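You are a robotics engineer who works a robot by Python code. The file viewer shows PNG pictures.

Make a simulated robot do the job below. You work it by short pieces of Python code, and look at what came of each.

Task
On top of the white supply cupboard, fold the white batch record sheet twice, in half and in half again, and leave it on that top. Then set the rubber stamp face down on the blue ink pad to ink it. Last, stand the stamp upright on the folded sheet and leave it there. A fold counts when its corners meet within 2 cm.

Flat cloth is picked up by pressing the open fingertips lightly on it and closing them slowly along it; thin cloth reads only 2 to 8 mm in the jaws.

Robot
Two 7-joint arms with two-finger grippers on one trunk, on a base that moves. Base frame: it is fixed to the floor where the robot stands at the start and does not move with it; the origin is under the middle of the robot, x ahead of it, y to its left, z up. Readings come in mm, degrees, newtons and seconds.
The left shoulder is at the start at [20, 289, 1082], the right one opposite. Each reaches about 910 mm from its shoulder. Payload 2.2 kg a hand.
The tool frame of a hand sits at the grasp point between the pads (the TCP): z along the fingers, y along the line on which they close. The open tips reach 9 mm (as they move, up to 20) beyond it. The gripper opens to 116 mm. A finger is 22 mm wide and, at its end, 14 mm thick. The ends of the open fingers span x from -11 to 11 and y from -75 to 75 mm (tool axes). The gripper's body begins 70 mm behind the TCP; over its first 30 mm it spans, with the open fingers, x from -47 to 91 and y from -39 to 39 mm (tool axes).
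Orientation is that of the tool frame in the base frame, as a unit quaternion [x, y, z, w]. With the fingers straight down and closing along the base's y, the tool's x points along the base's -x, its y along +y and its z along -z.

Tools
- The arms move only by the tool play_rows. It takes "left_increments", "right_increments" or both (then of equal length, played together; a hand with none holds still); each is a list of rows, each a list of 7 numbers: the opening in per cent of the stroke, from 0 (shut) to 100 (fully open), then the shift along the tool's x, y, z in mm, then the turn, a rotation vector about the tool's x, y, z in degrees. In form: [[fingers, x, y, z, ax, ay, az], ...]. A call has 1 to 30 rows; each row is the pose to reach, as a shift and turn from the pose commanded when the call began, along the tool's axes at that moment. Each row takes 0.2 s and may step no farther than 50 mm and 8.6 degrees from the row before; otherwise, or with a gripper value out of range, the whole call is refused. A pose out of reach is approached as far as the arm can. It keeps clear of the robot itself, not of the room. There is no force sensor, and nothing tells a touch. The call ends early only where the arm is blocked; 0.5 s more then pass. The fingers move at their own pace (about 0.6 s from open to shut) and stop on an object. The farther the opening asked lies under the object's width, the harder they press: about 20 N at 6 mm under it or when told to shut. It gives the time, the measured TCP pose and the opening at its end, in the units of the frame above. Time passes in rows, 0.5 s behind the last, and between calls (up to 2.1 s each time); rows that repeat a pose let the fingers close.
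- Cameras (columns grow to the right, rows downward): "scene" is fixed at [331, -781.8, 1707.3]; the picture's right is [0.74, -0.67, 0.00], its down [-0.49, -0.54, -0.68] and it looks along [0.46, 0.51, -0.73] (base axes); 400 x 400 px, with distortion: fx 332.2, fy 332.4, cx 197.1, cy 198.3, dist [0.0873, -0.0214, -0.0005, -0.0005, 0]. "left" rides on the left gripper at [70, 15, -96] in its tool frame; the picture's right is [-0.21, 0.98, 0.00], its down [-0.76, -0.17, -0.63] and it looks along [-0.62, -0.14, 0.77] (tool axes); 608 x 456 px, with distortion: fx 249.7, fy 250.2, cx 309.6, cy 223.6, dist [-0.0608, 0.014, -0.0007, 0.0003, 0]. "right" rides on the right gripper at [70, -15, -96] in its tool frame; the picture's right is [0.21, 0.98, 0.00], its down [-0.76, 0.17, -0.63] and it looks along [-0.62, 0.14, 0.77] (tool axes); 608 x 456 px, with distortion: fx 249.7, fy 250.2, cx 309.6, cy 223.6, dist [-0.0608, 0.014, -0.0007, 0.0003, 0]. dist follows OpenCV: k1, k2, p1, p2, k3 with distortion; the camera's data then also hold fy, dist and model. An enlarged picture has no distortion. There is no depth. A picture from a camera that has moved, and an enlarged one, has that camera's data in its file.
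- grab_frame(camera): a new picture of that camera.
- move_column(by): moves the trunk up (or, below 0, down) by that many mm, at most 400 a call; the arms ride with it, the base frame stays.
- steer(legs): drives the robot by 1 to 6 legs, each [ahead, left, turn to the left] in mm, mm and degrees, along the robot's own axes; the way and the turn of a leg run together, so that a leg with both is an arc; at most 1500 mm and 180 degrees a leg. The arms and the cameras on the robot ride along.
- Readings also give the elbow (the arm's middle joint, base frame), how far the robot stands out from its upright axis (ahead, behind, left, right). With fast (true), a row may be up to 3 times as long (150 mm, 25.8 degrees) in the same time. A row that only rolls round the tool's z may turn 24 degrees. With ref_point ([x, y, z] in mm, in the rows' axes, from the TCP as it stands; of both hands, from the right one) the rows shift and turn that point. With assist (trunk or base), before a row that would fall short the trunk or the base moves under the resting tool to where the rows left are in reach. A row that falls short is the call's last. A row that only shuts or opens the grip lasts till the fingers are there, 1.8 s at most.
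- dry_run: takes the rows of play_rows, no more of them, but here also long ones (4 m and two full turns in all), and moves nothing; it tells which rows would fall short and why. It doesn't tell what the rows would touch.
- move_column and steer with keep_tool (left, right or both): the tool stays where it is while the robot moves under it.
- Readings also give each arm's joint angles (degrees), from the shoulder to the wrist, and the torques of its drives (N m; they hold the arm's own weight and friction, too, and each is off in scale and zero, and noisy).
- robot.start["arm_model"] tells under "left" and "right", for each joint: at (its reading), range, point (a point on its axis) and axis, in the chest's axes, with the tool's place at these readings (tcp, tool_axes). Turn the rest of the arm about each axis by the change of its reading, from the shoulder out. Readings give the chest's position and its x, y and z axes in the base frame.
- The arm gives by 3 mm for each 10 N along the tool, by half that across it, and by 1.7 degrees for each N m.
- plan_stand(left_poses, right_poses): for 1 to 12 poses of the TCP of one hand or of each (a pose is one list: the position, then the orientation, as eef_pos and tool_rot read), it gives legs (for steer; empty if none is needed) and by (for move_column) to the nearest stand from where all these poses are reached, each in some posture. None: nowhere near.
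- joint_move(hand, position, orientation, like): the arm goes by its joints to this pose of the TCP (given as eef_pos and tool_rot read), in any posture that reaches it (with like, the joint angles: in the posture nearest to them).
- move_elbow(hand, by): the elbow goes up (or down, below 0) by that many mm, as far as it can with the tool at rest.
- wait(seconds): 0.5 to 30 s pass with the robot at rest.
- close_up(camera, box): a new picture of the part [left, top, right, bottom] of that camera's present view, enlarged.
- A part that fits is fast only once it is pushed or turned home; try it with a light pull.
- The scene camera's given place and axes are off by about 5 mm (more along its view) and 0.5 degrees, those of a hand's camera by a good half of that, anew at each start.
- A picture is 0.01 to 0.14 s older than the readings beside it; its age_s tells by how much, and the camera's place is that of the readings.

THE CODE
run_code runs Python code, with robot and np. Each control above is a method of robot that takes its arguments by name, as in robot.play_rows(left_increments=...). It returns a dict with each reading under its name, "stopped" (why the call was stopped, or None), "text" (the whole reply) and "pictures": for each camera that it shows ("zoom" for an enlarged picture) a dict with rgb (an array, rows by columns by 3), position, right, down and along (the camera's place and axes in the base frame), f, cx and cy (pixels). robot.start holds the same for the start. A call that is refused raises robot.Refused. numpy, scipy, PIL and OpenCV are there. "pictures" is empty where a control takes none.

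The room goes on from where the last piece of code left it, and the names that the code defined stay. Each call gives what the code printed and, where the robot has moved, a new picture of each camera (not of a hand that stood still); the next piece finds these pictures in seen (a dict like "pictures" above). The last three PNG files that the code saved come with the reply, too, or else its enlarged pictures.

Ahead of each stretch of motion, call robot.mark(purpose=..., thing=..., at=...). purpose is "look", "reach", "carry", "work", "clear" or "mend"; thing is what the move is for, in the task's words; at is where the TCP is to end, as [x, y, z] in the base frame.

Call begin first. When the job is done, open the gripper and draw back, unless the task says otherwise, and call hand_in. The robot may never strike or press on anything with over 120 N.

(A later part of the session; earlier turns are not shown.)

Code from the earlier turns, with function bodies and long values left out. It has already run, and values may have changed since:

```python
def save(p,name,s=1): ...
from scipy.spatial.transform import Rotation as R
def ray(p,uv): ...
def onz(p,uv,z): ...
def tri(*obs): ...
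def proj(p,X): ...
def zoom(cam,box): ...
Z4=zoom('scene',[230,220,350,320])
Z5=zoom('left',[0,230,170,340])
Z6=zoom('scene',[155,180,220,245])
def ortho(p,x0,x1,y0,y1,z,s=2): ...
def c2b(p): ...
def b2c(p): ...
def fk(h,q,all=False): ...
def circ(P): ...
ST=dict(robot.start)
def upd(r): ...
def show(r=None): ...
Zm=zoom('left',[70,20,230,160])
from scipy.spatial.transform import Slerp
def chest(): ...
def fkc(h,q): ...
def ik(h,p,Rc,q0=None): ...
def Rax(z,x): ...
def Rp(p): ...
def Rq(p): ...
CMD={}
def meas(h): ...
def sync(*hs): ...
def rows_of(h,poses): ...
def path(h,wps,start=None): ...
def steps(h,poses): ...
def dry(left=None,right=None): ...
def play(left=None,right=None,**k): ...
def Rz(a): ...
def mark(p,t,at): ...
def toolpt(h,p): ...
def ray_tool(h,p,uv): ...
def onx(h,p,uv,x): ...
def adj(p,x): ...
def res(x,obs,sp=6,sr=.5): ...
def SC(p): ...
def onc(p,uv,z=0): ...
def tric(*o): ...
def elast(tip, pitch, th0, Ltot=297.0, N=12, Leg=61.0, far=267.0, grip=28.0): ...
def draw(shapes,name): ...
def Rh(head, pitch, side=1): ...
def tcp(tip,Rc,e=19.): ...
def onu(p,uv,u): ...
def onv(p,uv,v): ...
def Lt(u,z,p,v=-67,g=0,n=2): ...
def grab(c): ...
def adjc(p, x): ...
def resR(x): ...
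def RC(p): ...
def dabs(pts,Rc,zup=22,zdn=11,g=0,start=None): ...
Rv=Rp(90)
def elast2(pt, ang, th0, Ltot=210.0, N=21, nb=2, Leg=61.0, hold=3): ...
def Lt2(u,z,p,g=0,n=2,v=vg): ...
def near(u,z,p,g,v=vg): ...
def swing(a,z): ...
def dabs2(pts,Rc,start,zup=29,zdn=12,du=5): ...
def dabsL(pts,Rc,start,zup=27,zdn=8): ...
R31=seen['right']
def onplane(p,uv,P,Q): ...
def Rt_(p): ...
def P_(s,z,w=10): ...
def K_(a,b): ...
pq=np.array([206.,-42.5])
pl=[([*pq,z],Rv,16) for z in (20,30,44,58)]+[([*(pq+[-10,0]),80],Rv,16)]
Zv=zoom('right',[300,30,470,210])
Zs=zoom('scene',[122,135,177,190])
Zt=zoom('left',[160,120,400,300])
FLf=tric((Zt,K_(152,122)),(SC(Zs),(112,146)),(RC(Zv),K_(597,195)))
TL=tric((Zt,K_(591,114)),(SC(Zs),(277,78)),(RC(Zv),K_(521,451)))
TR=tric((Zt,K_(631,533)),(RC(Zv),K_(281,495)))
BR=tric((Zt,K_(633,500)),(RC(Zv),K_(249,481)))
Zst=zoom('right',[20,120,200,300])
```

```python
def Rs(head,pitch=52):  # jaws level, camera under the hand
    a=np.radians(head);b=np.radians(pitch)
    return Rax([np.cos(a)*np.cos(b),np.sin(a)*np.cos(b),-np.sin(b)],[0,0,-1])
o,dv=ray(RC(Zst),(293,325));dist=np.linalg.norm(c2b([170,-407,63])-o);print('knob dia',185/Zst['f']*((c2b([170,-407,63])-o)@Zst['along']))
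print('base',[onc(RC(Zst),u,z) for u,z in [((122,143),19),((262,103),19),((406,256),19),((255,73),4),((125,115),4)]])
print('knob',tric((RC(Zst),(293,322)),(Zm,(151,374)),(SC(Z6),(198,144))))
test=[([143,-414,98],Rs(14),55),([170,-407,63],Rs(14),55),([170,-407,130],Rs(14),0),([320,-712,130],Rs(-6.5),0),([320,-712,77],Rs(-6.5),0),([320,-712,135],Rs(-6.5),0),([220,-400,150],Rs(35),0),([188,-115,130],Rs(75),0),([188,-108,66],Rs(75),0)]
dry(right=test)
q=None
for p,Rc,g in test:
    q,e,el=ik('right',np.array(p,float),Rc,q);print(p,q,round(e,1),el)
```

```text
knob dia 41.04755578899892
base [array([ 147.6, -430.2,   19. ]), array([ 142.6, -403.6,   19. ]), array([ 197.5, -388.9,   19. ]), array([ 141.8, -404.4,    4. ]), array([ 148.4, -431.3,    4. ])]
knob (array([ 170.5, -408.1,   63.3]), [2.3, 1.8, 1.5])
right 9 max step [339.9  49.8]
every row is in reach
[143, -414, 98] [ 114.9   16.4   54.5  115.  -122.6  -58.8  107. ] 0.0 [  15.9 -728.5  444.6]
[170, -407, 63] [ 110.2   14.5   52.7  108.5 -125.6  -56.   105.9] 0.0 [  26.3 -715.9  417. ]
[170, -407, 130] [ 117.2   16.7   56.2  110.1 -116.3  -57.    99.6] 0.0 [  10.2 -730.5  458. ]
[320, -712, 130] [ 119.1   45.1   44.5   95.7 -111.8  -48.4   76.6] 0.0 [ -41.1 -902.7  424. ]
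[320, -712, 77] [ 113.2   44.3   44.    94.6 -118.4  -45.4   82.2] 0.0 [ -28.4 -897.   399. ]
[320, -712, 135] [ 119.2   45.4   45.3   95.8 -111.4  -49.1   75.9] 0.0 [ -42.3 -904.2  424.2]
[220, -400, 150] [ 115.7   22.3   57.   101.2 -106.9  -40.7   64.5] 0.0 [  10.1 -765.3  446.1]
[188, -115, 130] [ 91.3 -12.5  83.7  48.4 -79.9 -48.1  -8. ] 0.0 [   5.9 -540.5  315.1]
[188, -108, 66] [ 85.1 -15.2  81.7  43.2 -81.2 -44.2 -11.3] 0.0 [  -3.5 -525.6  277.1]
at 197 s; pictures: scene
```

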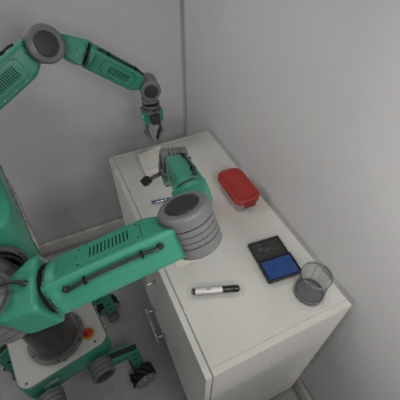

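```python
Rg=Rs(15);knob=np.array([171.,-408.5,63.]);pre=knob-48*Rg[:,2]
Rmid=Slerp([0,1],R.from_matrix([CMD['right'][1],Rg]))(0.55).as_matrix()
pr=path('right',[(4,[132,-375,122],Rmid,40),(4,pre+[0,0,0],Rg,55)])
pl=path('left',[(4,[175,-10,135],Rv,70),(4,[150,45,165],Rv,100)])
t=dry(pl,pr)
if 'every row' in t:
    mark('reach','rubber stamp',knob)
    play(pl,pr);show()
```

```text
left 8 max step [18.1  0. ]
right 8 max step [16.   6.9]
every row is in reach
left meas-cmd [-2.8 -0.  -0.5] [-0.2 -0.  -0.1]
right meas-cmd [0.2 0.9 1.6] [-0.  -0.1  0.2]
left c [147.2  45.  164.5] z [0.0, -0.003, -1.0] x [0.001, 1.0, -0.003] gap 114.2 elbow [-163.8   34.3  525.4]
   q [133.5, 21.6, 13.8, 78.8, -29.0, -59.3, -88.8] tau [19.94, -3.2, 4.27, -11.47, -0.14, 0.13, -0.03]
right c [ 142.6 -415.3  102.4] z [0.595, 0.161, -0.787] x [-0.76, -0.206, -0.617] gap 62.4 elbow [ -16.8 -688.5  504.6]
   q [125.9, 8.7, 43.1, 116.4, -120.7, -46.5, 115.5] tau [15.66, 1.19, 3.77, -3.14, -0.43, -0.1, -0.05]
t 199.9 stopped None chest [-382.  -414.2  311.5]
at 200 s; pictures: scene, right, left
```

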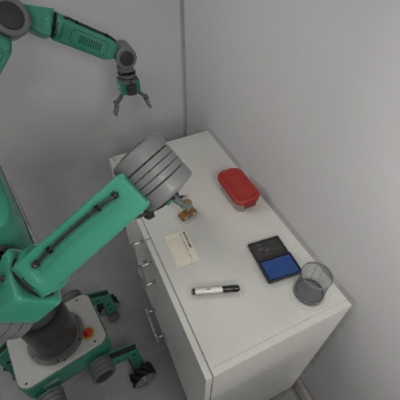

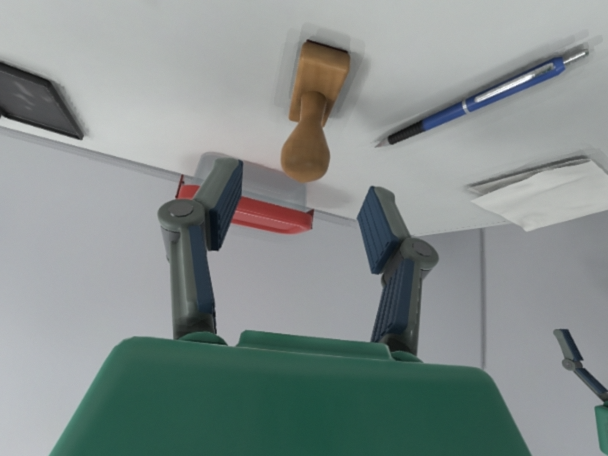

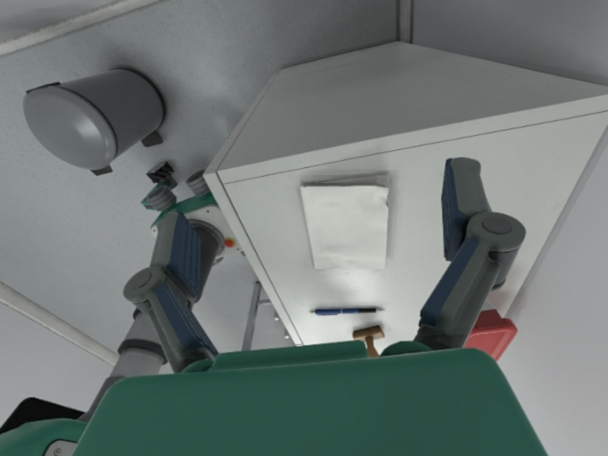

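```python
R45=seen['right'];Zk_=zoom('right',[255,30,375,200])
for nm,f in (('raw',lambda p:p),('corr',RC)):
    X,e=tric((f(R45),(305,158)),(f(R31),(107,248)));m=meas('right');print(nm,X,e,'tool',m[1].T@(X-m[0]))
    print('  tips',onx('right',f(R45),(241,161),10),onx('right',f(R45),(372,186),10),'knuckles',onx('right',f(R45),(181,210),14),onx('right',f(R45),(423,251),14))
    print('  base front bottom',onc(f(R45),(307,40),0),onc(f(R45),(348,52),0))
o,dv=ray(RC(R45),(305,158));print('dia',49/250*((c2b([171,-408,63])-o)@R45['along']))
Zp_=zoom('left',[285,160,405,280])
```

```text
raw [ 167.7 -411.3   60.4] [0.4, 0.4] tool [ 6.1 -2.7 48.6]
  tips [ 10.  -36.9  20.2] [10.  34.1 21.1] knuckles [ 14.  -46.7 -30.4] [ 14.   42.8 -30.9]
  base front bottom [ 144.5 -429.9    0. ] [ 138.6 -405.3    0. ]
corr [ 167.7 -408.1   66. ] [2.0, 2.0] tool [ 1.9  0.4 44.8]
  tips [ 10.  -31.1  12.2] [10.  37.1 13.1] knuckles [ 14.  -40.1 -36.5] [ 14.   45.6 -36.8]
  base front bottom [ 146.6 -424.5    0. ] [ 140.6 -399.2    0. ]
dia 31.26801715072626
at 200 s; pictures: 344_zoom.png, 345_zoom.png
```

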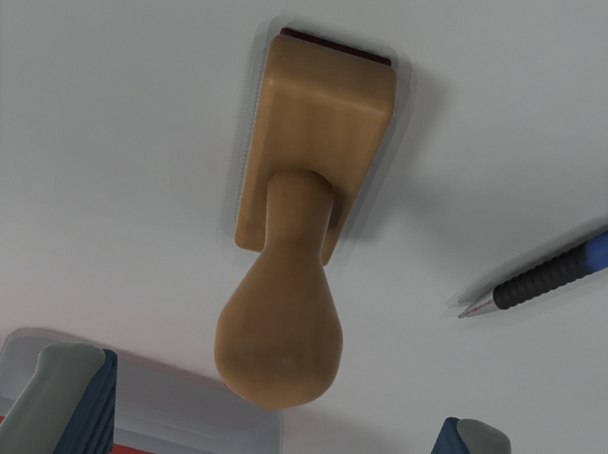

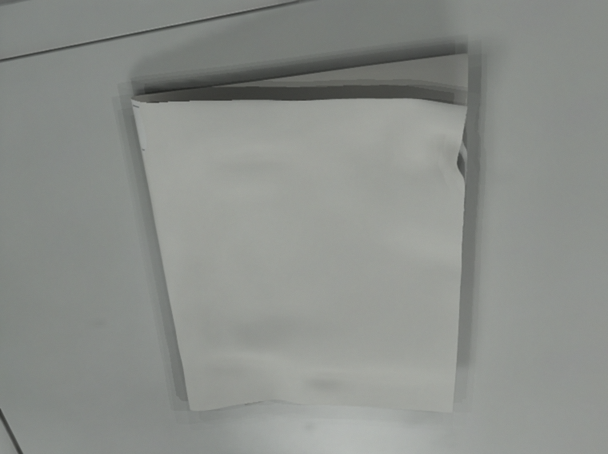

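```python
m=meas('right');gp=m[0]+m[1]@np.array([4,-1.8,46.])+[0.5,0,-1.3];print(gp)
p0=CMD['right'][0].copy()
pr=[(p0+(gp-p0)*s,Rg,g) for s,g in [(0.25,55),(0.6,52),(0.88,48),(1,44),(1,32),(1,20),(1,0)]]
mark('reach','rubber stamp',gp)
play(right=pr);show()
Zk_=zoom('right',[225,30,405,270]);save(Zk_,'r.png',1.3)
Zs=zoom('scene',[160,180,215,235]);save(Zs,'s.png',1.3)
```

```text
[ 167.9 -410.5   62.4]
right meas-cmd [-1.6  0.5  0.7] [0.1 0.2 0.1]
left c [147.2  45.  164.6] z [0.0, -0.003, -1.0] x [0.001, 1.0, -0.003] gap 114.2 elbow [-161.8   35.3  525.4]
   q [133.5, 21.6, 13.8, 78.8, -29.0, -59.3, -88.8] tau [20.05, -2.92, 2.99, -10.56, -0.02, 0.02, 0.0]
right c [ 166.4 -409.9   63.1] z [0.591, 0.161, -0.79] x [-0.763, -0.204, -0.613] gap 25.9 elbow [   2.8 -679.5  473.3]
   q [119.9, 7.3, 41.2, 110.4, -124.6, -44.9, 115.9] tau [16.13, 0.85, 3.84, -2.94, -0.39, 0.0, -0.03]
t 202.0 stopped None chest [-382.  -414.2  311.5]
at 202 s; pictures: scene, right, r.png, s.png
```

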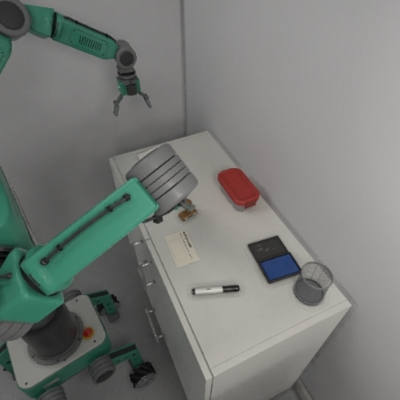

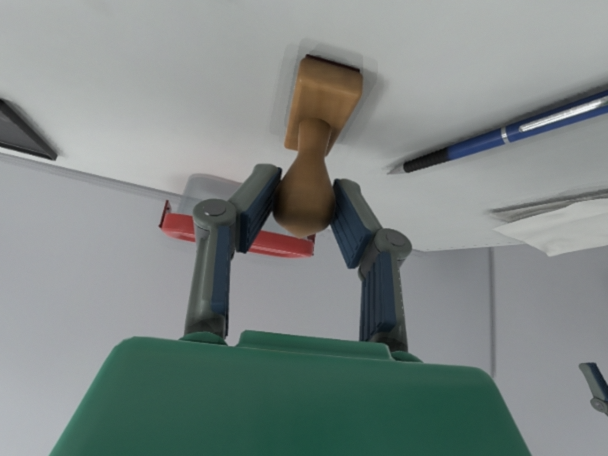

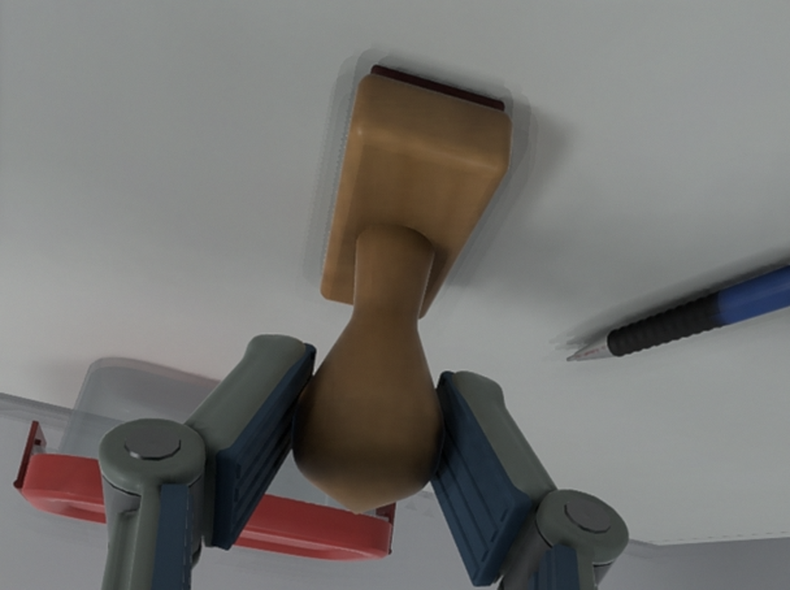

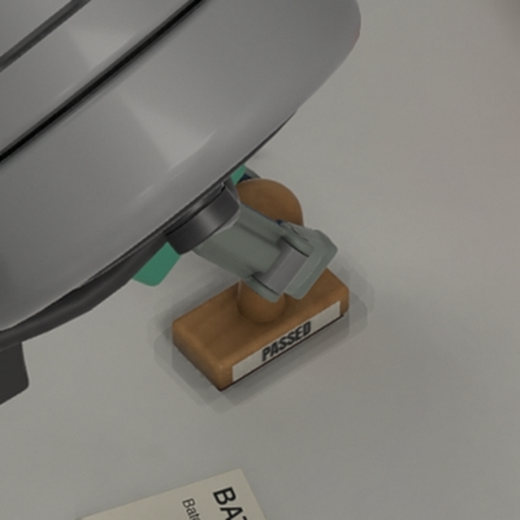

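```python
Rp_=Rs(-6)
pr=path('right',[(3,[172,-420,112],Rs(14),0),(4,[228,-560,132],Rs(5),0),(4,[305,-692,120],Rs(-4),0),(3,[321,-713,98],Rp_,0)])
t=dry(right=pr)
if 'every row' in t:
    mark('carry','rubber stamp to the ink pad',[321,-713,77])
    play(right=pr);show()
    Zk_=zoom('right',[200,10,440,250]);save(Zk_,'r.png',1.3)
    Zs=zoom('scene',[235,215,315,295]);save(Zs,'s.png',1.5)
```

```text
right 14 max step [47.8  2.3]
every row is in reach
right meas-cmd [-1.  -1.1  0.2] [0.1 0.2 0.3]
left c [145.7  43.3 165.4] z [0.0, -0.003, -1.0] x [0.001, 1.0, -0.003] gap 114.2 elbow [-161.8   35.3  525.4]
   q [133.5, 21.6, 13.8, 78.8, -29.0, -59.3, -88.9] tau [20.56, -3.1, 3.95, -11.16, -0.08, 0.08, 0.0]
right c [ 320.  -714.1   98.2] z [0.61, -0.06, -0.79] x [-0.786, 0.079, -0.613] gap 25.9 elbow [ -32.8 -844.6  477.4]
   q [127.1, 32.6, 22.2, 96.1, -109.9, -31.3, 89.1] tau [18.5, -4.75, 4.21, -4.51, -0.25, 0.18, -0.13]
t 206.0 stopped None chest [-381.3 -416.8  309.1]
at 206 s; pictures: scene, right, r.png, s.png
```

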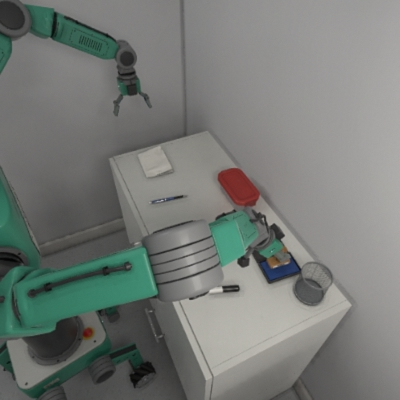

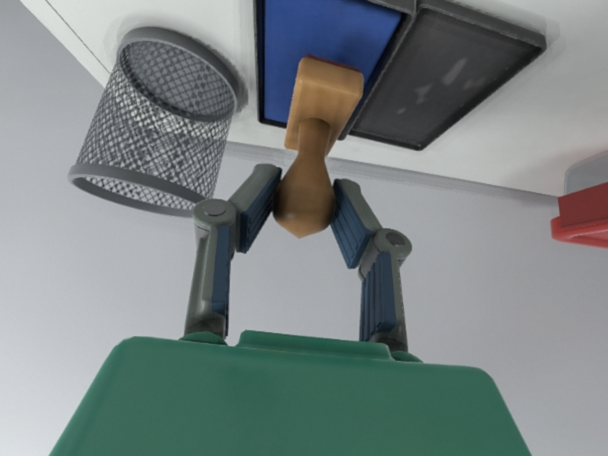

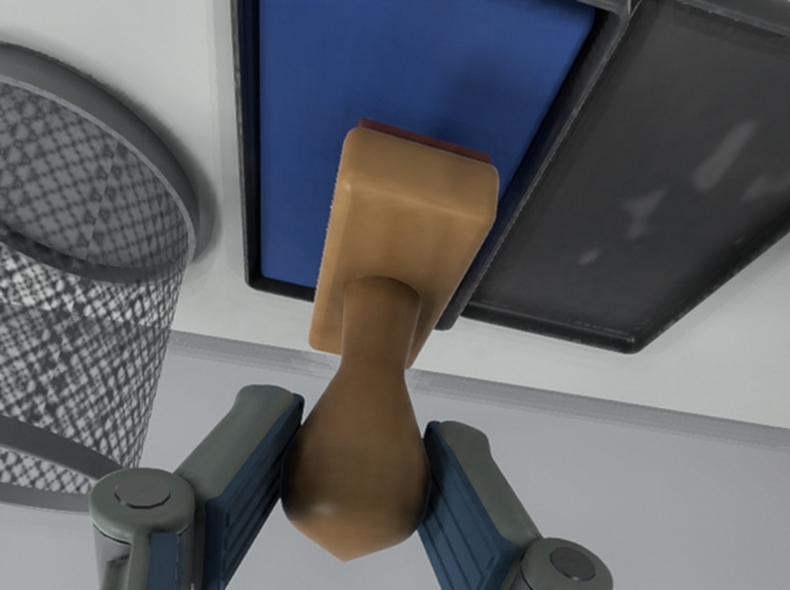

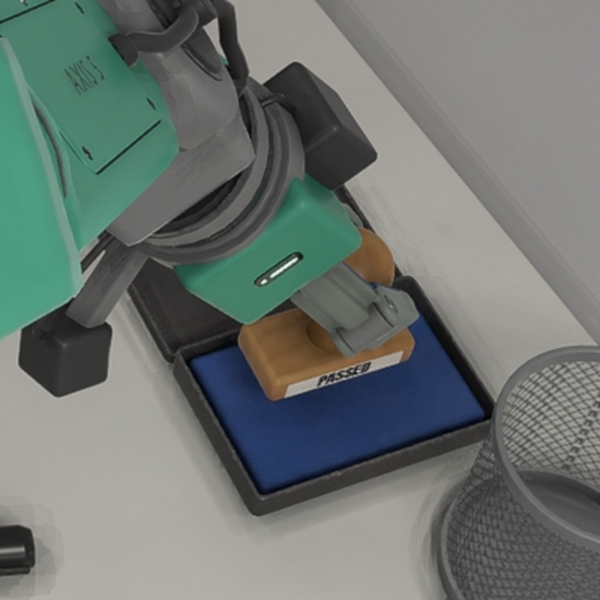

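```python
import inspect
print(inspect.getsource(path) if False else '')
show()
print(CMD['right'][0], CMD['right'][2] if len(CMD['right'])>2 else None)
ps=grab('scene'); pr=grab('right')
save(pr,'r.png',1.5)
print(meas('right'))
```

```text
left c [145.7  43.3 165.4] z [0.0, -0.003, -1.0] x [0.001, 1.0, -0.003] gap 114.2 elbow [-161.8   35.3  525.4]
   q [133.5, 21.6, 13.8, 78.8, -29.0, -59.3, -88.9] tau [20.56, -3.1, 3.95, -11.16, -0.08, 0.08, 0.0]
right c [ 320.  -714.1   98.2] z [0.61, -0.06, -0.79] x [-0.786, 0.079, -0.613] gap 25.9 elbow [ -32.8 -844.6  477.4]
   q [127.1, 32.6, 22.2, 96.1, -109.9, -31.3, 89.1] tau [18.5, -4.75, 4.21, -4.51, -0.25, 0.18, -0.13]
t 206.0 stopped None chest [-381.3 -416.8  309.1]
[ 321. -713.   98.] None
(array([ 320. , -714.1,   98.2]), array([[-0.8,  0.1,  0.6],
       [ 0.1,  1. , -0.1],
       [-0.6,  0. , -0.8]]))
at 206 s; pictures: r.png
```

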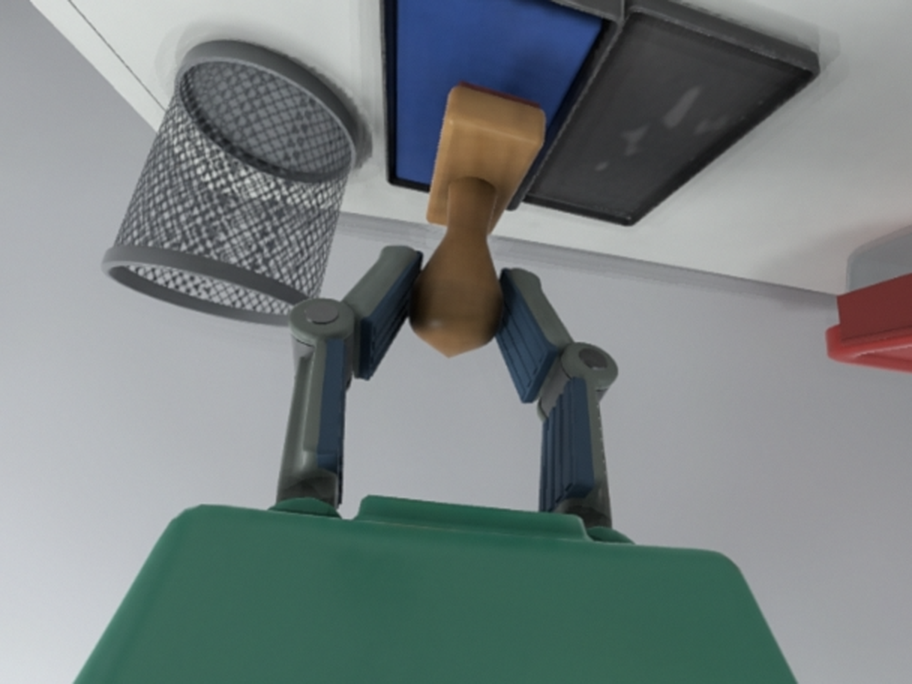

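```python
print(CMD['right'])
tgt=np.array([323.,-713.5,74.5])
rows=path('right',[(2,np.array([323.,-713.5,84.]),Rp_,0),(3,tgt,Rp_,0),(3,tgt,Rp_,0)])
t=dry(None,rows); print(t[-300:])
if 'every row' in t:
    mark('work','rubber stamp face down on the blue ink pad',tgt)
    play(None,rows)
    show()
    pr=grab('right'); save(pr,'r.png',1.5)
```

```text
(array([ 321., -713.,   98.]), array([[-0.8,  0.1,  0.6],
       [ 0.1,  1. , -0.1],
       [-0.6, -0. , -0.8]]))
right 8 max step [8.1 0. ]
every row is in reach
every row is in reach
right meas-cmd [-0.1 -1.5  2.5] [ 0.1 -0.   0.3]
left c [145.6  43.3 165.5] z [0.0, -0.003, -1.0] x [0.001, 1.0, -0.003] gap 114.2 elbow [-163.2   36.9  522.6]
   q [133.5, 21.6, 13.8, 78.8, -29.0, -59.3, -88.9] tau [20.15, -2.97, 4.18, -10.77, -0.1, 0.15, -0.11]
right c [ 322.9 -715.    77. ] z [0.613, -0.06, -0.788] x [-0.784, 0.079, -0.616] gap 25.9 elbow [ -25.7 -844.1  460.5]
   q [124.1, 32.5, 22.6, 95.0, -113.7, -30.7, 92.4] tau [17.67, -3.84, 3.65, -3.87, -0.21, 0.13, -0.08]
t 207.8 stopped None chest [-381.5 -416.6  309.1]
at 208 s; pictures: scene, right, r.png
```

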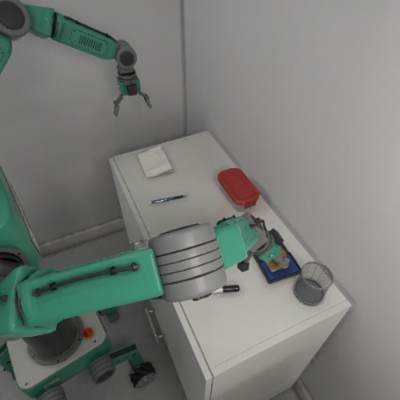

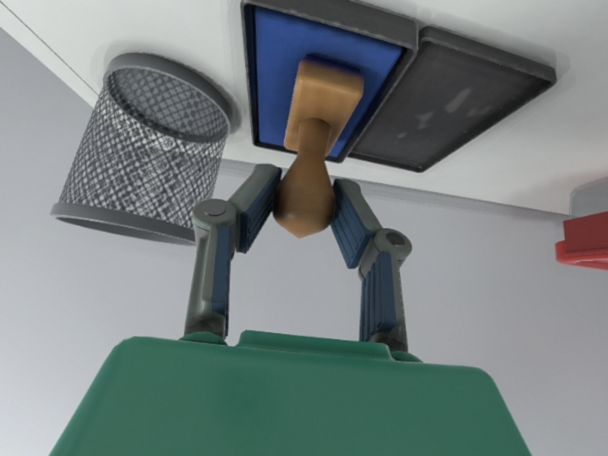

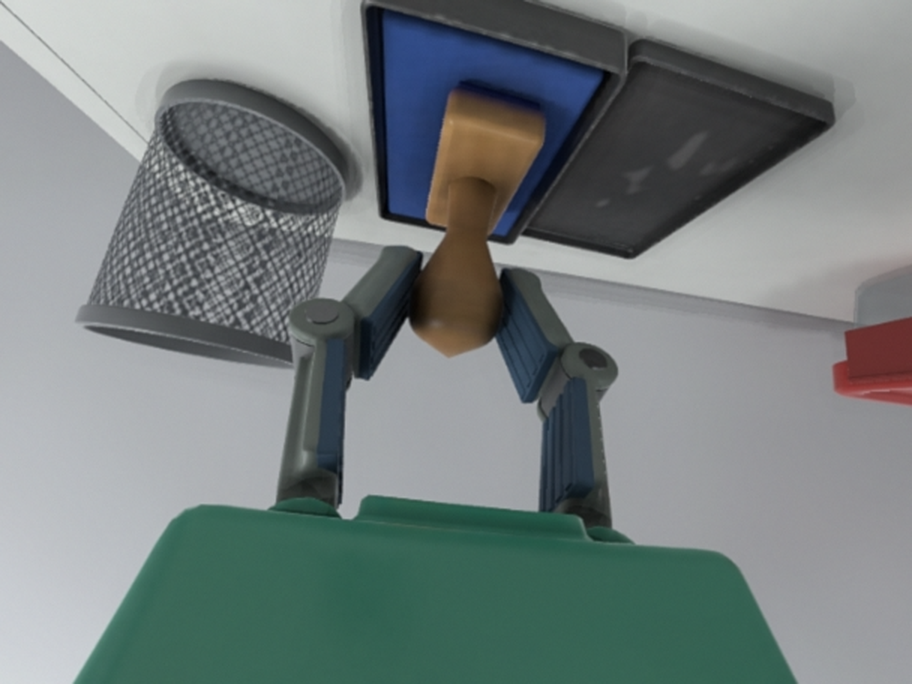

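```python
z1=zoom('right',[260,20,400,160]); save(z1,'z1.png',1)
z2=zoom('scene',[245,225,315,295]); save(z2,'z2.png',1)
```

```text
at 208 s; pictures: z1.png, z2.png
```

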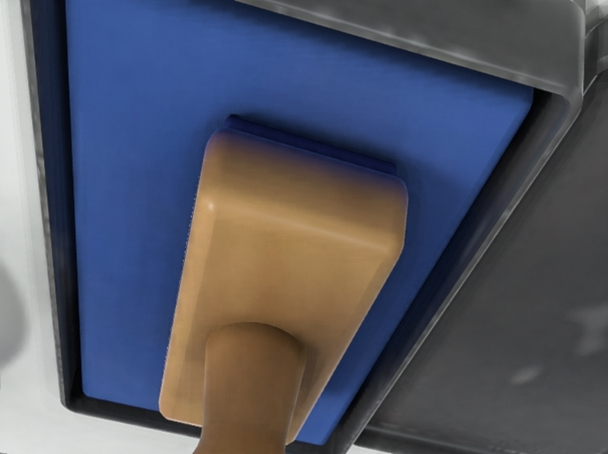

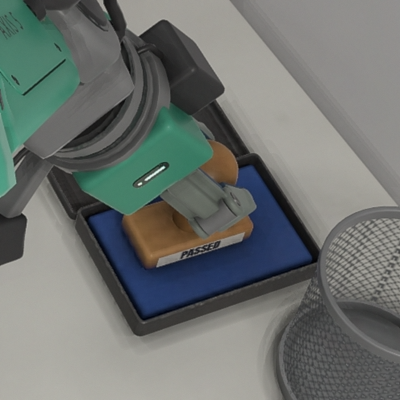

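```python
tgt=np.array([323.,-714.,76.3])
rows=path('right',[(1,tgt,Rp_,38),(2,tgt,Rp_,38)])
rows=[(p,R,38) for p,R,g in rows]
t=dry(None,rows); print(t[-300:])
if 'every row' in t:
    mark('work','set the rubber stamp on the blue ink pad',tgt)
    play(None,rows)
    show()
    z1=zoom('right',[200,20,440,260]); save(z1,'z1.png',1)
    z2=zoom('scene',[245,225,315,295]); save(z2,'z2.png',1)
```

```text
right 3 max step [1.9 0. ]
every row is in reach
every row is in reach
right meas-cmd [-2.  -1.7  1.6] [-0.1  0.1 -0.3]
left c [145.6  43.3 165.4] z [0.0, -0.003, -1.0] x [0.001, 1.0, -0.003] gap 114.2 elbow [-163.2   36.9  522.6]
   q [133.5, 21.6, 13.8, 78.8, -29.0, -59.3, -88.9] tau [20.3, -2.56, 3.37, -10.07, -0.05, 0.1, 0.02]
right c [ 321.  -715.7   77.9] z [0.61, -0.069, -0.789] x [-0.785, 0.086, -0.614] gap 41.8 elbow [ -26.2 -841.4  465.1]
   q [124.2, 32.5, 22.6, 95.2, -113.7, -31.1, 92.9] tau [18.44, -4.48, 4.03, -4.29, -0.23, 0.14, -0.11]
t 208.5 stopped None chest [-381.5 -416.7  309.1]
at 209 s; pictures: scene, right, z1.png, z2.png
```

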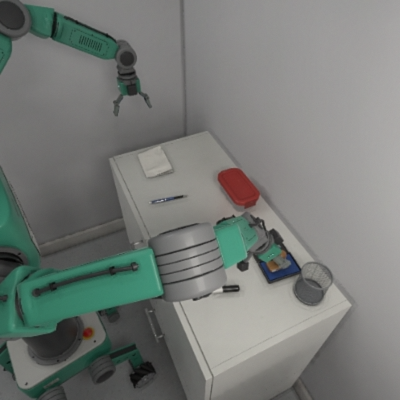

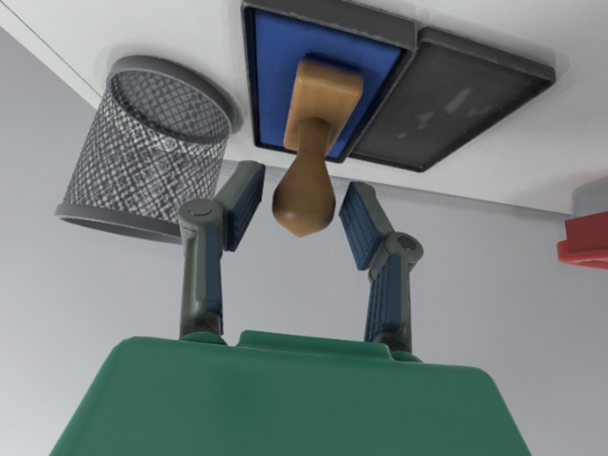

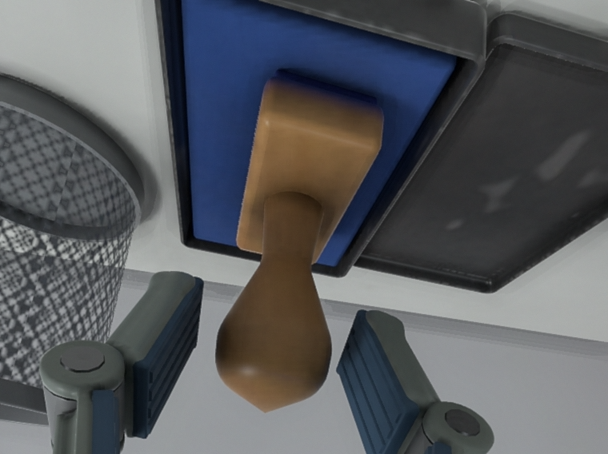

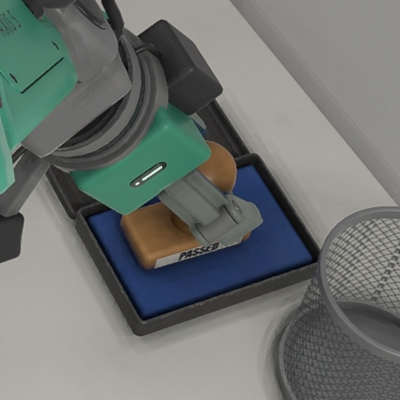

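```python
zl=zoom('left',[285,160,405,280]); save(zl,'zl.png',1.5)
zs=zoom('scene',[125,132,185,192]); save(zs,'zs.png',2)
```

```text
at 209 s; pictures: zl.png, zs.png
```

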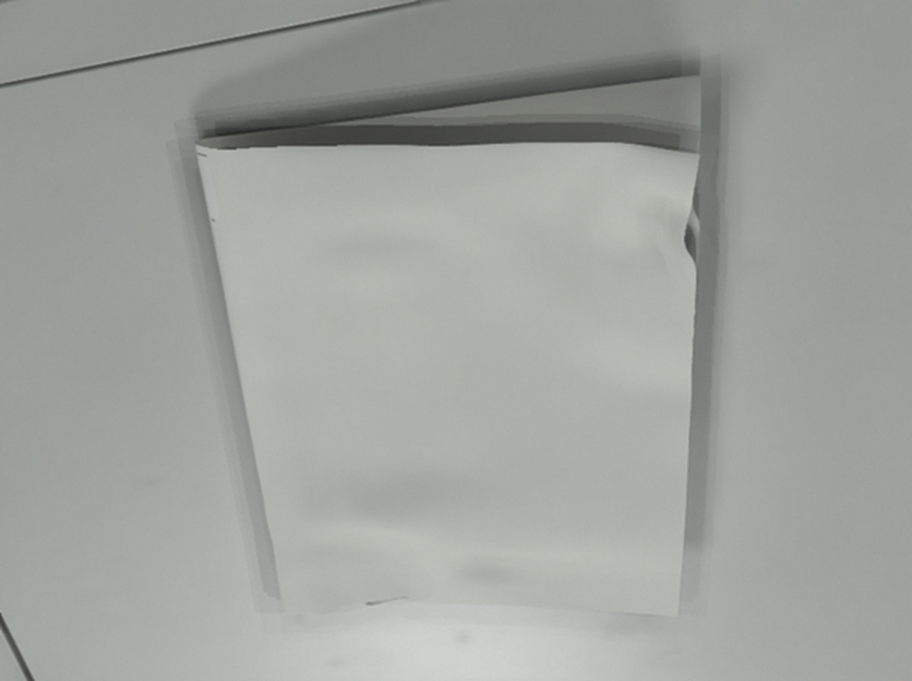

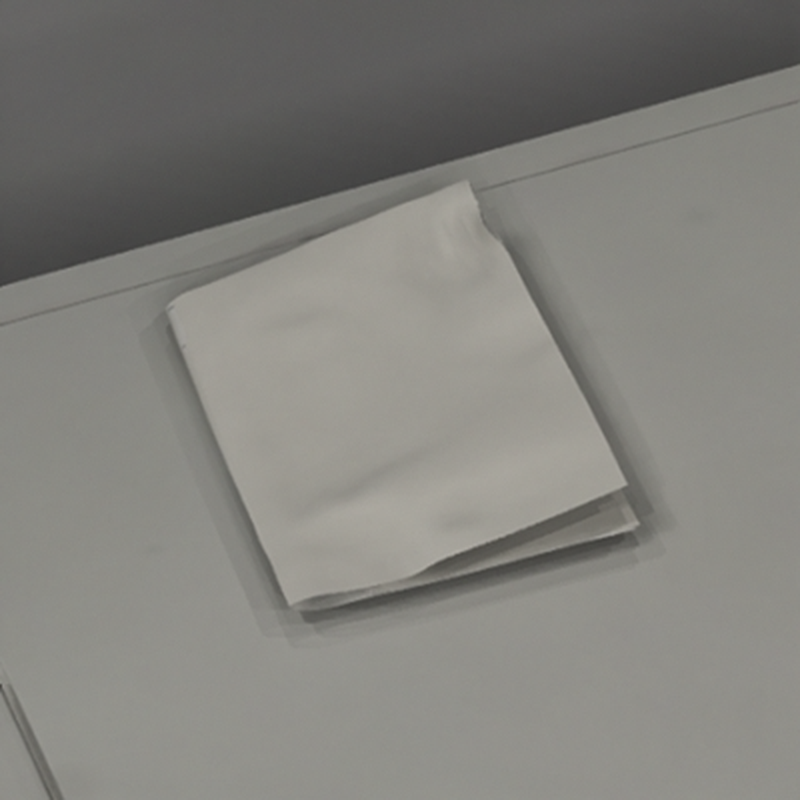

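```python
p0=CMD['right'][0].copy()
g=[(p0,Rp_,0)]
hov=np.array([188.,-103.,104.])
car=path('right',[(2,p0+[0,0,22],Rp_,0),(2,[303,-693,133],Rs(-3),0),(4,[245,-560,150],Rs(15),0),(4,[215,-400,150],Rs(35),0),(5,[192,-205,142],Rs(62),0),(3,[188,-118,124],Rs(74),0),(3,hov,Rs(76),0)],start=(p0,Rp_,0))
t=dry(None,g+car)
for p,R_,g_ in car: print(p)
```

```text
right 24 max step [41.9  5.4]
every row is in reach
[ 323.  -714.    85.9]
[ 323.  -714.    98.3]
[ 315.9 -707.3  117.2]
[ 303. -693.  133.]
[ 289.3 -670.5  139.8]
[ 273.1 -637.1  145.2]
[ 257.4 -598.4  148.7]
[ 245. -560.  150.]
[ 235.8 -522.   150. ]
[ 227.9 -481.6  150. ]
[ 221.1 -440.4  150. ]
[ 215. -400.  150.]
[ 209.2 -359.7  149.6]
[ 203.7 -318.7  148.5]
[ 198.8 -278.3  146.7]
[ 194.7 -240.   144.5]
[ 192. -205.  142.]
[ 190.1 -169.7  137.6]
[ 188.6 -137.   130.9]
[ 188. -118.  124.]
[ 188.  -110.3  117.6]
[ 188.  -105.   110.9]
[ 188. -103.  104.]
at 209 s; pictures: scene
```

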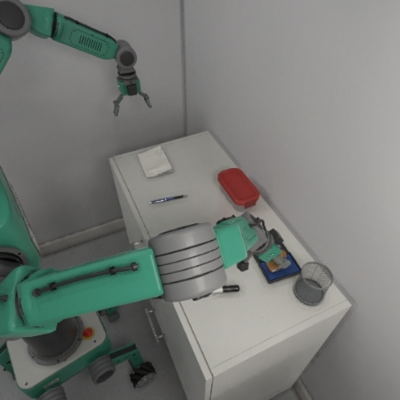

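```python
mark('reach','rubber stamp',p0)
r=play(None,g+g)
show()
gp=ST['right']['gap'] if isinstance(ST.get('right'),dict) and 'gap' in ST['right'] else None
print(gp, [k_ for k_ in r.keys()])
pr=grab('right'); save(pr,'r.png',1.5)
```

```text
right meas-cmd [-2.  -0.1  2.9] [-0.1 -0.1 -0.1]
left c [145.6  43.3 165.5] z [0.0, -0.003, -1.0] x [0.001, 1.0, -0.003] gap 114.2 elbow [-165.    35.5  523.6]
   q [133.5, 21.6, 13.8, 78.8, -29.0, -59.2, -88.9] tau [20.03, -3.44, 3.48, -10.61, -0.08, 0.03, 0.06]
right c [ 321.  -714.1   79.2] z [0.614, -0.067, -0.787] x [-0.782, 0.083, -0.617] gap 26.3 elbow [ -26.2 -841.4  465.1]
   q [124.2, 32.5, 22.6, 95.3, -114.2, -31.3, 93.3] tau [17.81, -4.02, 3.72, -4.07, -0.17, 0.15, -0.15]
t 209.9 stopped None chest [-381.5 -416.7  309.1]
None ['stopped', 'text', 'clock', 'left_eef_pos', 'left_tool_rot', 'left_finger_gap', 'left_joint angles', 'left_joint torques', 'left_elbow', 'right_eef_pos', 'right_tool_rot', 'right_finger_gap', 'right_joint angles', 'right_joint torques', 'right_elbow', "right joints allow a turn about the tool's z of", 'trunk travel left (down, up)', 'robot x, y, heading', 'stands out', 'chest position', 'chest axes', 'pictures']
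at 210 s; pictures: scene, right, r.png
```

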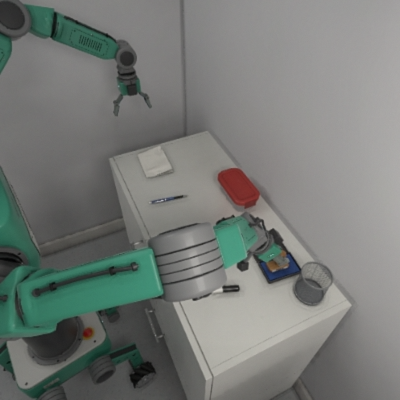

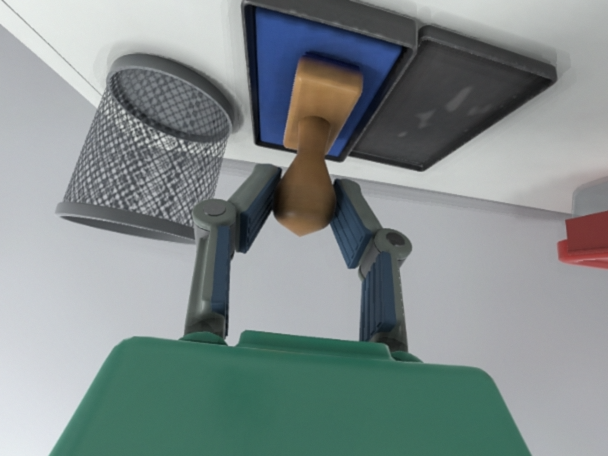

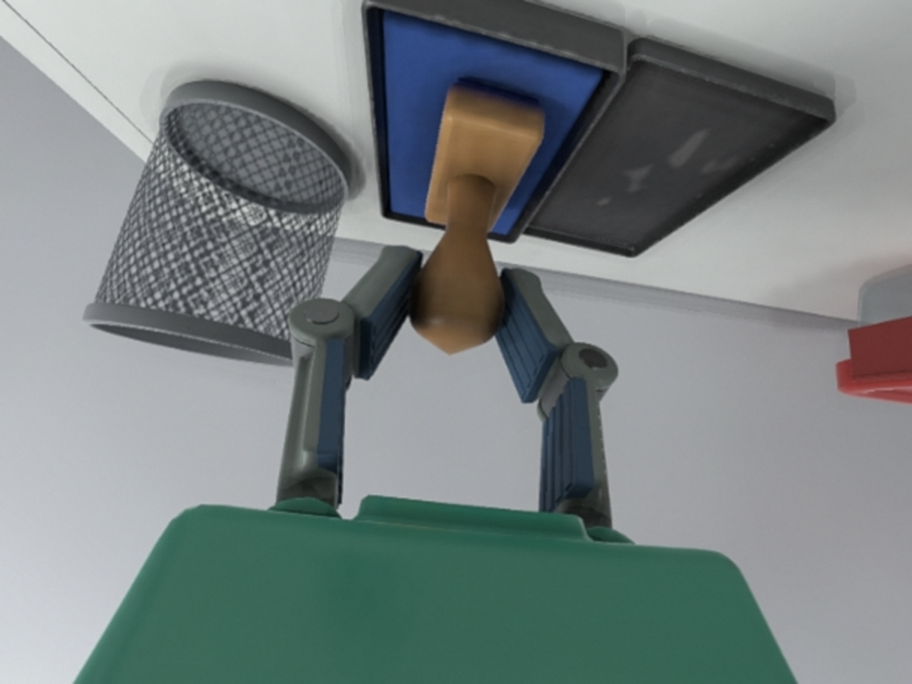

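```python
mark('carry','rubber stamp to the folded sheet',hov)
play(None,car)
show()
zl=zoom('left',[265,130,425,290]); save(zl,'zl.png',1.5)
zs=zoom('scene',[120,115,200,195]); save(zs,'zs.png',2)
pr=grab('right'); save(pr,'r.png',1.5)
```

```text
right meas-cmd [-2.5 -2.6  2.3] [-0.1 -0.1 -0.1]
left c [146.5  43.7 165.6] z [0.0, -0.003, -1.0] x [0.001, 1.0, -0.003] gap 114.2 elbow [-161.1   33.8  521.3]
   q [133.7, 21.4, 13.8, 78.9, -29.0, -59.3, -88.6] tau [20.04, -2.37, 3.69, -10.18, -0.11, 0.02, 0.04]
right c [ 185.5 -105.6  106.3] z [0.152, 0.596, -0.789] x [-0.19, -0.765, -0.615] gap 26.3 elbow [  -4.4 -528.5  333. ]
   q [95.8, -15.2, 69.5, 47.2, -63.1, -40.3, -12.4] tau [20.08, -0.2, 5.05, -3.07, 0.21, 0.84, -0.14]
t 215.8 stopped None chest [-381.3 -413.3  308.7]
at 216 s; pictures: scene, right, zl.png, zs.png, r.png
```

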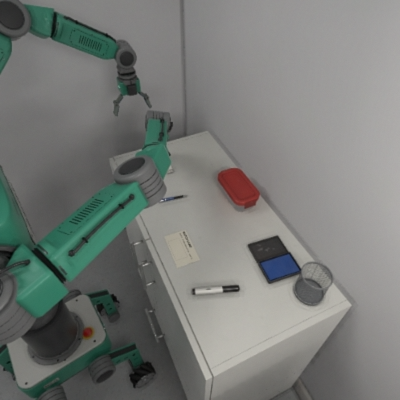

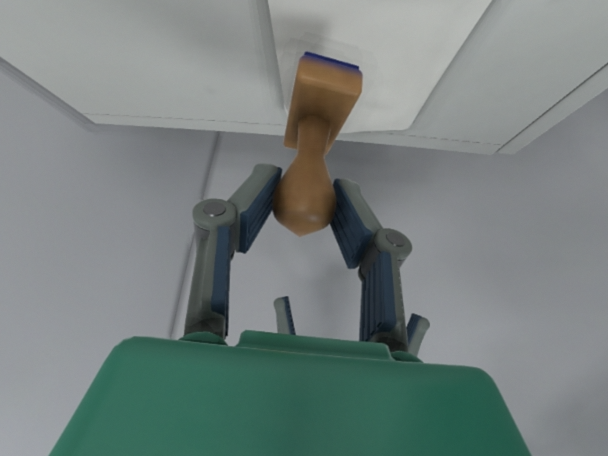

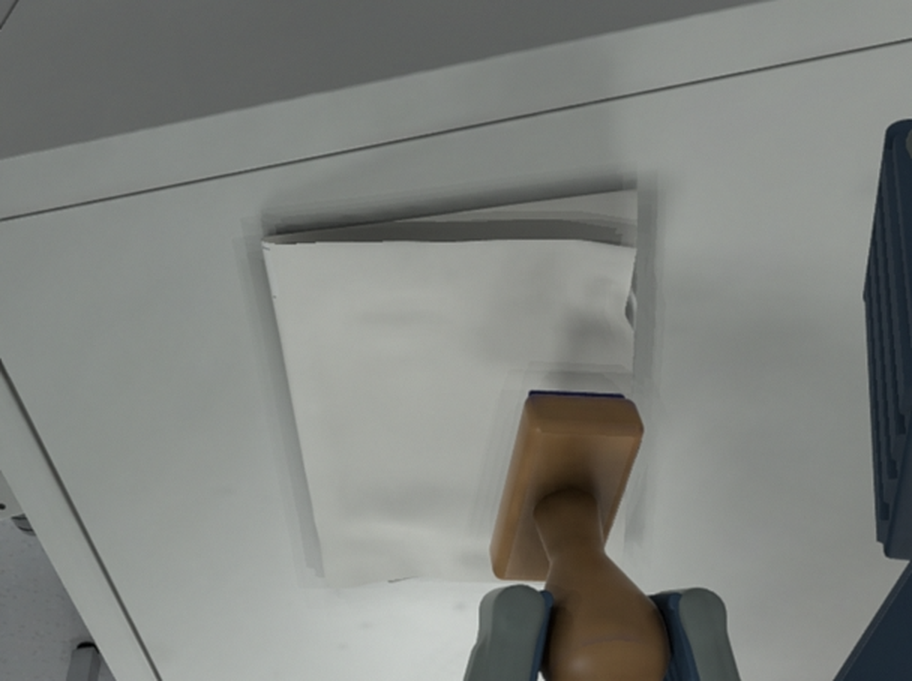

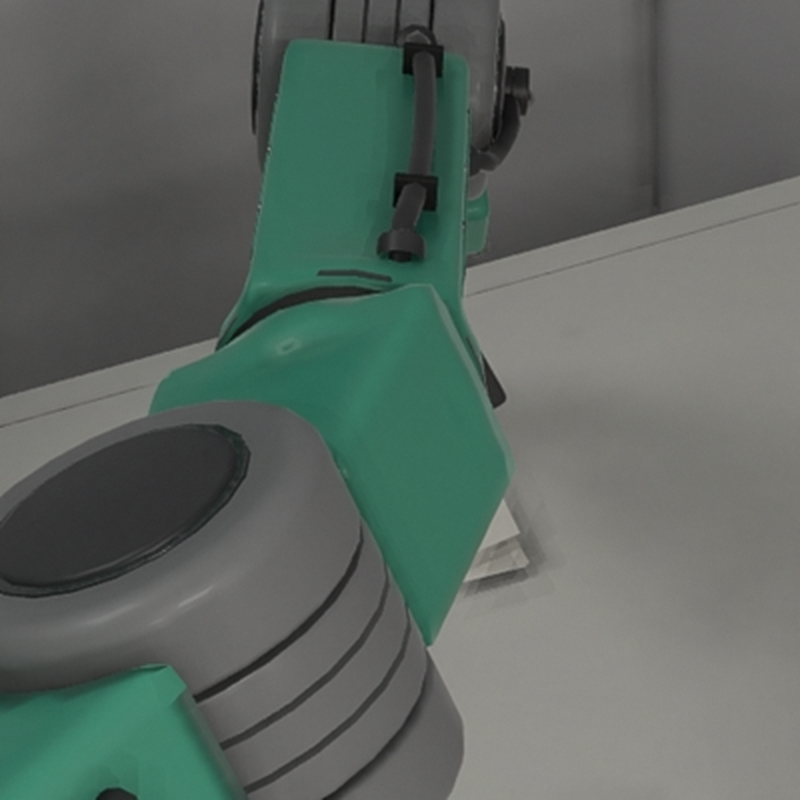

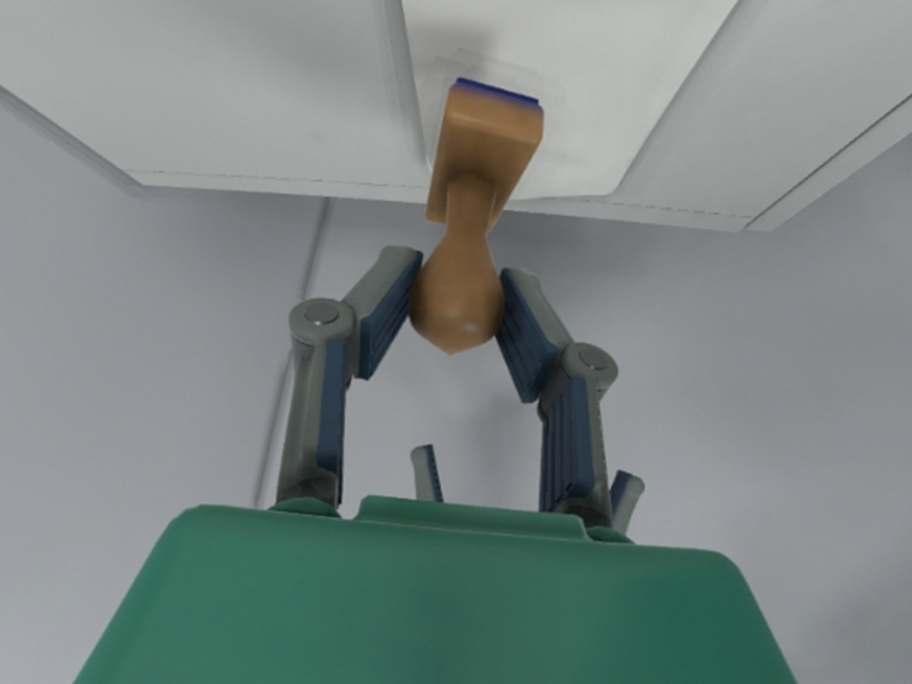

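```python
for uv in [(530,392),(623,395)]:
    print('stamp front edge', onc(zl,np.array(uv)/1.5,42.5))
for n,uv,z in [('fold left',(265,240),3),('bottom far-left',(637,187),3),('top far-left',(635,249),27),('far edge mid',(632,370),22),('fold right',(326,586),2)]:
    print(n,onc(zl,np.array(uv)/1.5,z))
```

```text
stamp front edge [183.8 -72.3  42.5]
stamp front edge [208.2 -78.9  42.5]
fold left [118.6 -33.6   3. ]
bottom far-left [222.2 -39.5   3. ]
top far-left [215.9 -43.4  27. ]
far edge mid [215.3 -88.   22. ]
fold right [ 104.8 -185.     2. ]
at 216 s; pictures: none, as the robot has not moved
```

```python
Rq=Rs(76)
tgt=np.array([187.,-102.,65.5])
rows=path('right',[(2,[187.3,-102.3,86],Rq,0),(3,[187,-102,70],Rq,0),(2,tgt,Rq,0)])
t=dry(None,rows)
if 'every row' in t:
    mark('carry','stand the rubber stamp on the folded sheet',tgt)
    play(None,rows); show()
    zl=zoom('left',[265,130,425,290]); save(zl,'zl.png',1.5)
    zr=zoom('right',[220,0,500,200]); save(zr,'zr.png',1.5)
```

```text
right 7 max step [9.9 0. ]
every row is in reach
right meas-cmd [-3.2 -0.5  2. ] [-0.  -0.1 -0. ]
left c [146.5  44.  165.5] z [0.0, -0.003, -1.0] x [0.001, 1.0, -0.003] gap 114.2 elbow [-161.1   33.8  521.3]
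   q [133.7, 21.4, 13.8, 79.0, -29.0, -59.3, -88.6] tau [19.76, -3.28, 3.6, -10.43, -0.1, -0.06, 0.06]
right c [ 183.8 -102.5   67.5] z [0.15, 0.597, -0.788] x [-0.191, -0.765, -0.616] gap 26.3 elbow [  -7.7 -517.7  308.5]
   q [91.9, -16.7, 67.7, 44.4, -63.1, -38.0, -14.4] tau [20.26, -0.47, 4.57, -2.75, 0.15, 0.96, -0.03]
t 217.4 stopped None chest [-381.3 -413.1  308.7]
at 217 s; pictures: scene, right, zl.png, zr.png
```

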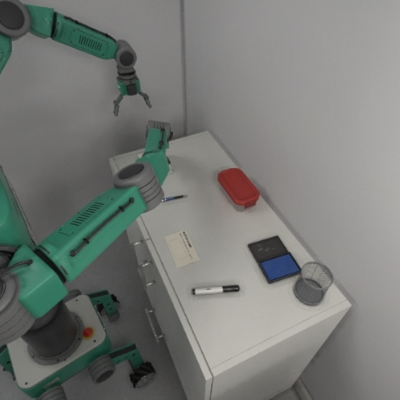

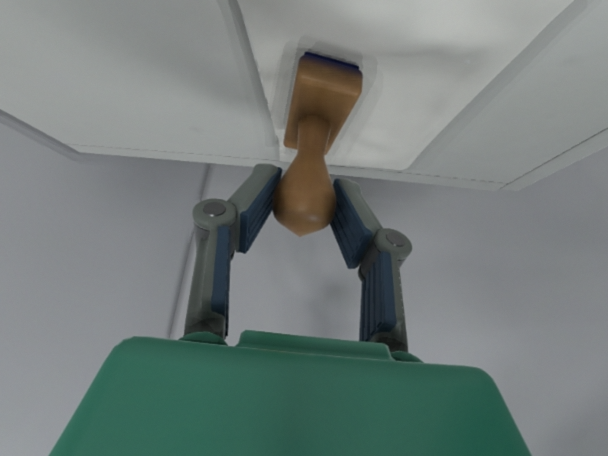

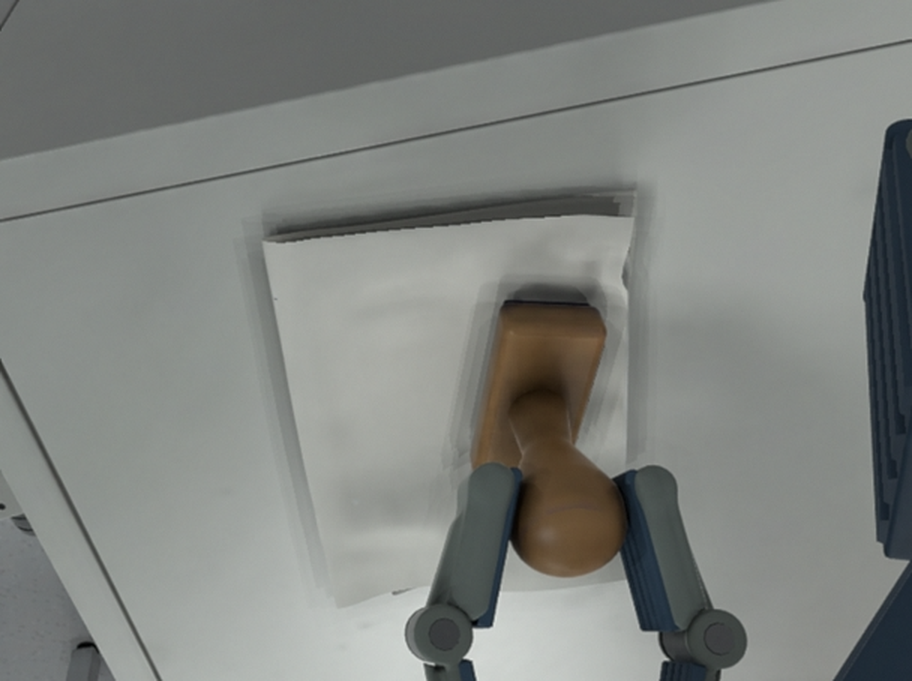

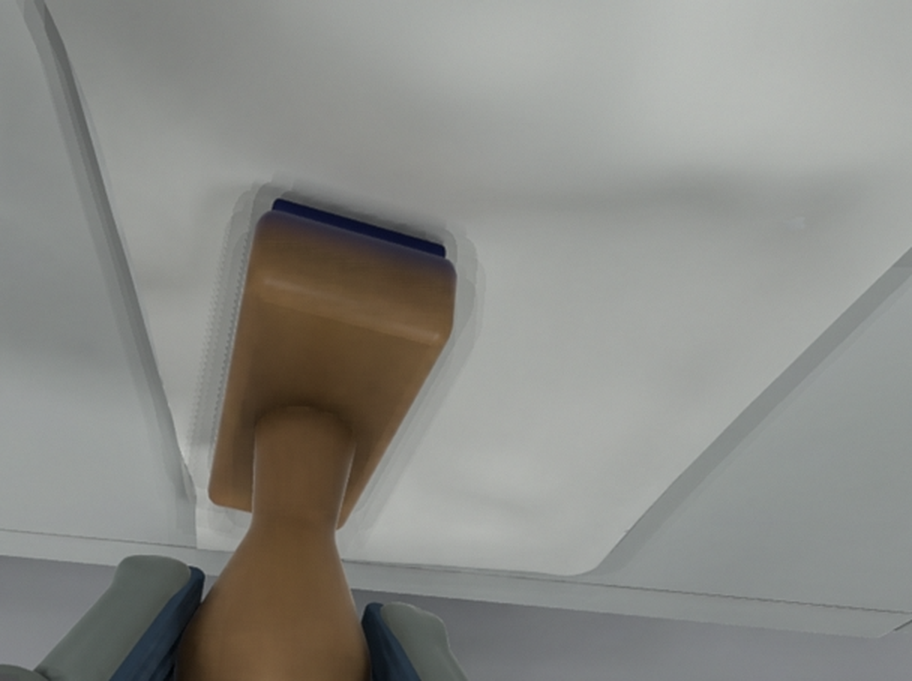

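```python
tgt=np.array([187.,-102.,63.2])
rows=[(tgt,Rq,0),(tgt,Rq,0)]
mark('carry','stand the rubber stamp on the folded sheet',tgt)
play(None,rows); show()
```

```text
right meas-cmd [-1.5 -1.6  1.8] [-0.  -0.1 -0. ]
left c [146.6  43.9 165.5] z [0.0, -0.003, -1.0] x [0.001, 1.0, -0.003] gap 114.2 elbow [-161.1   33.8  521.3]
   q [133.7, 21.4, 13.8, 78.9, -29.0, -59.3, -88.6] tau [19.9, -2.34, 3.33, -10.75, 0.05, 0.03, -0.02]
right c [ 185.5 -103.6   65. ] z [0.15, 0.597, -0.788] x [-0.191, -0.765, -0.616] gap 26.3 elbow [  -9.  -522.3  309. ]
   q [91.8, -16.6, 67.4, 44.7, -63.2, -37.7, -14.2] tau [19.72, -0.29, 4.36, -2.94, 0.13, 0.82, -0.15]
t 217.9 stopped None chest [-381.3 -413.1  308.7]
at 218 s; pictures: scene
```

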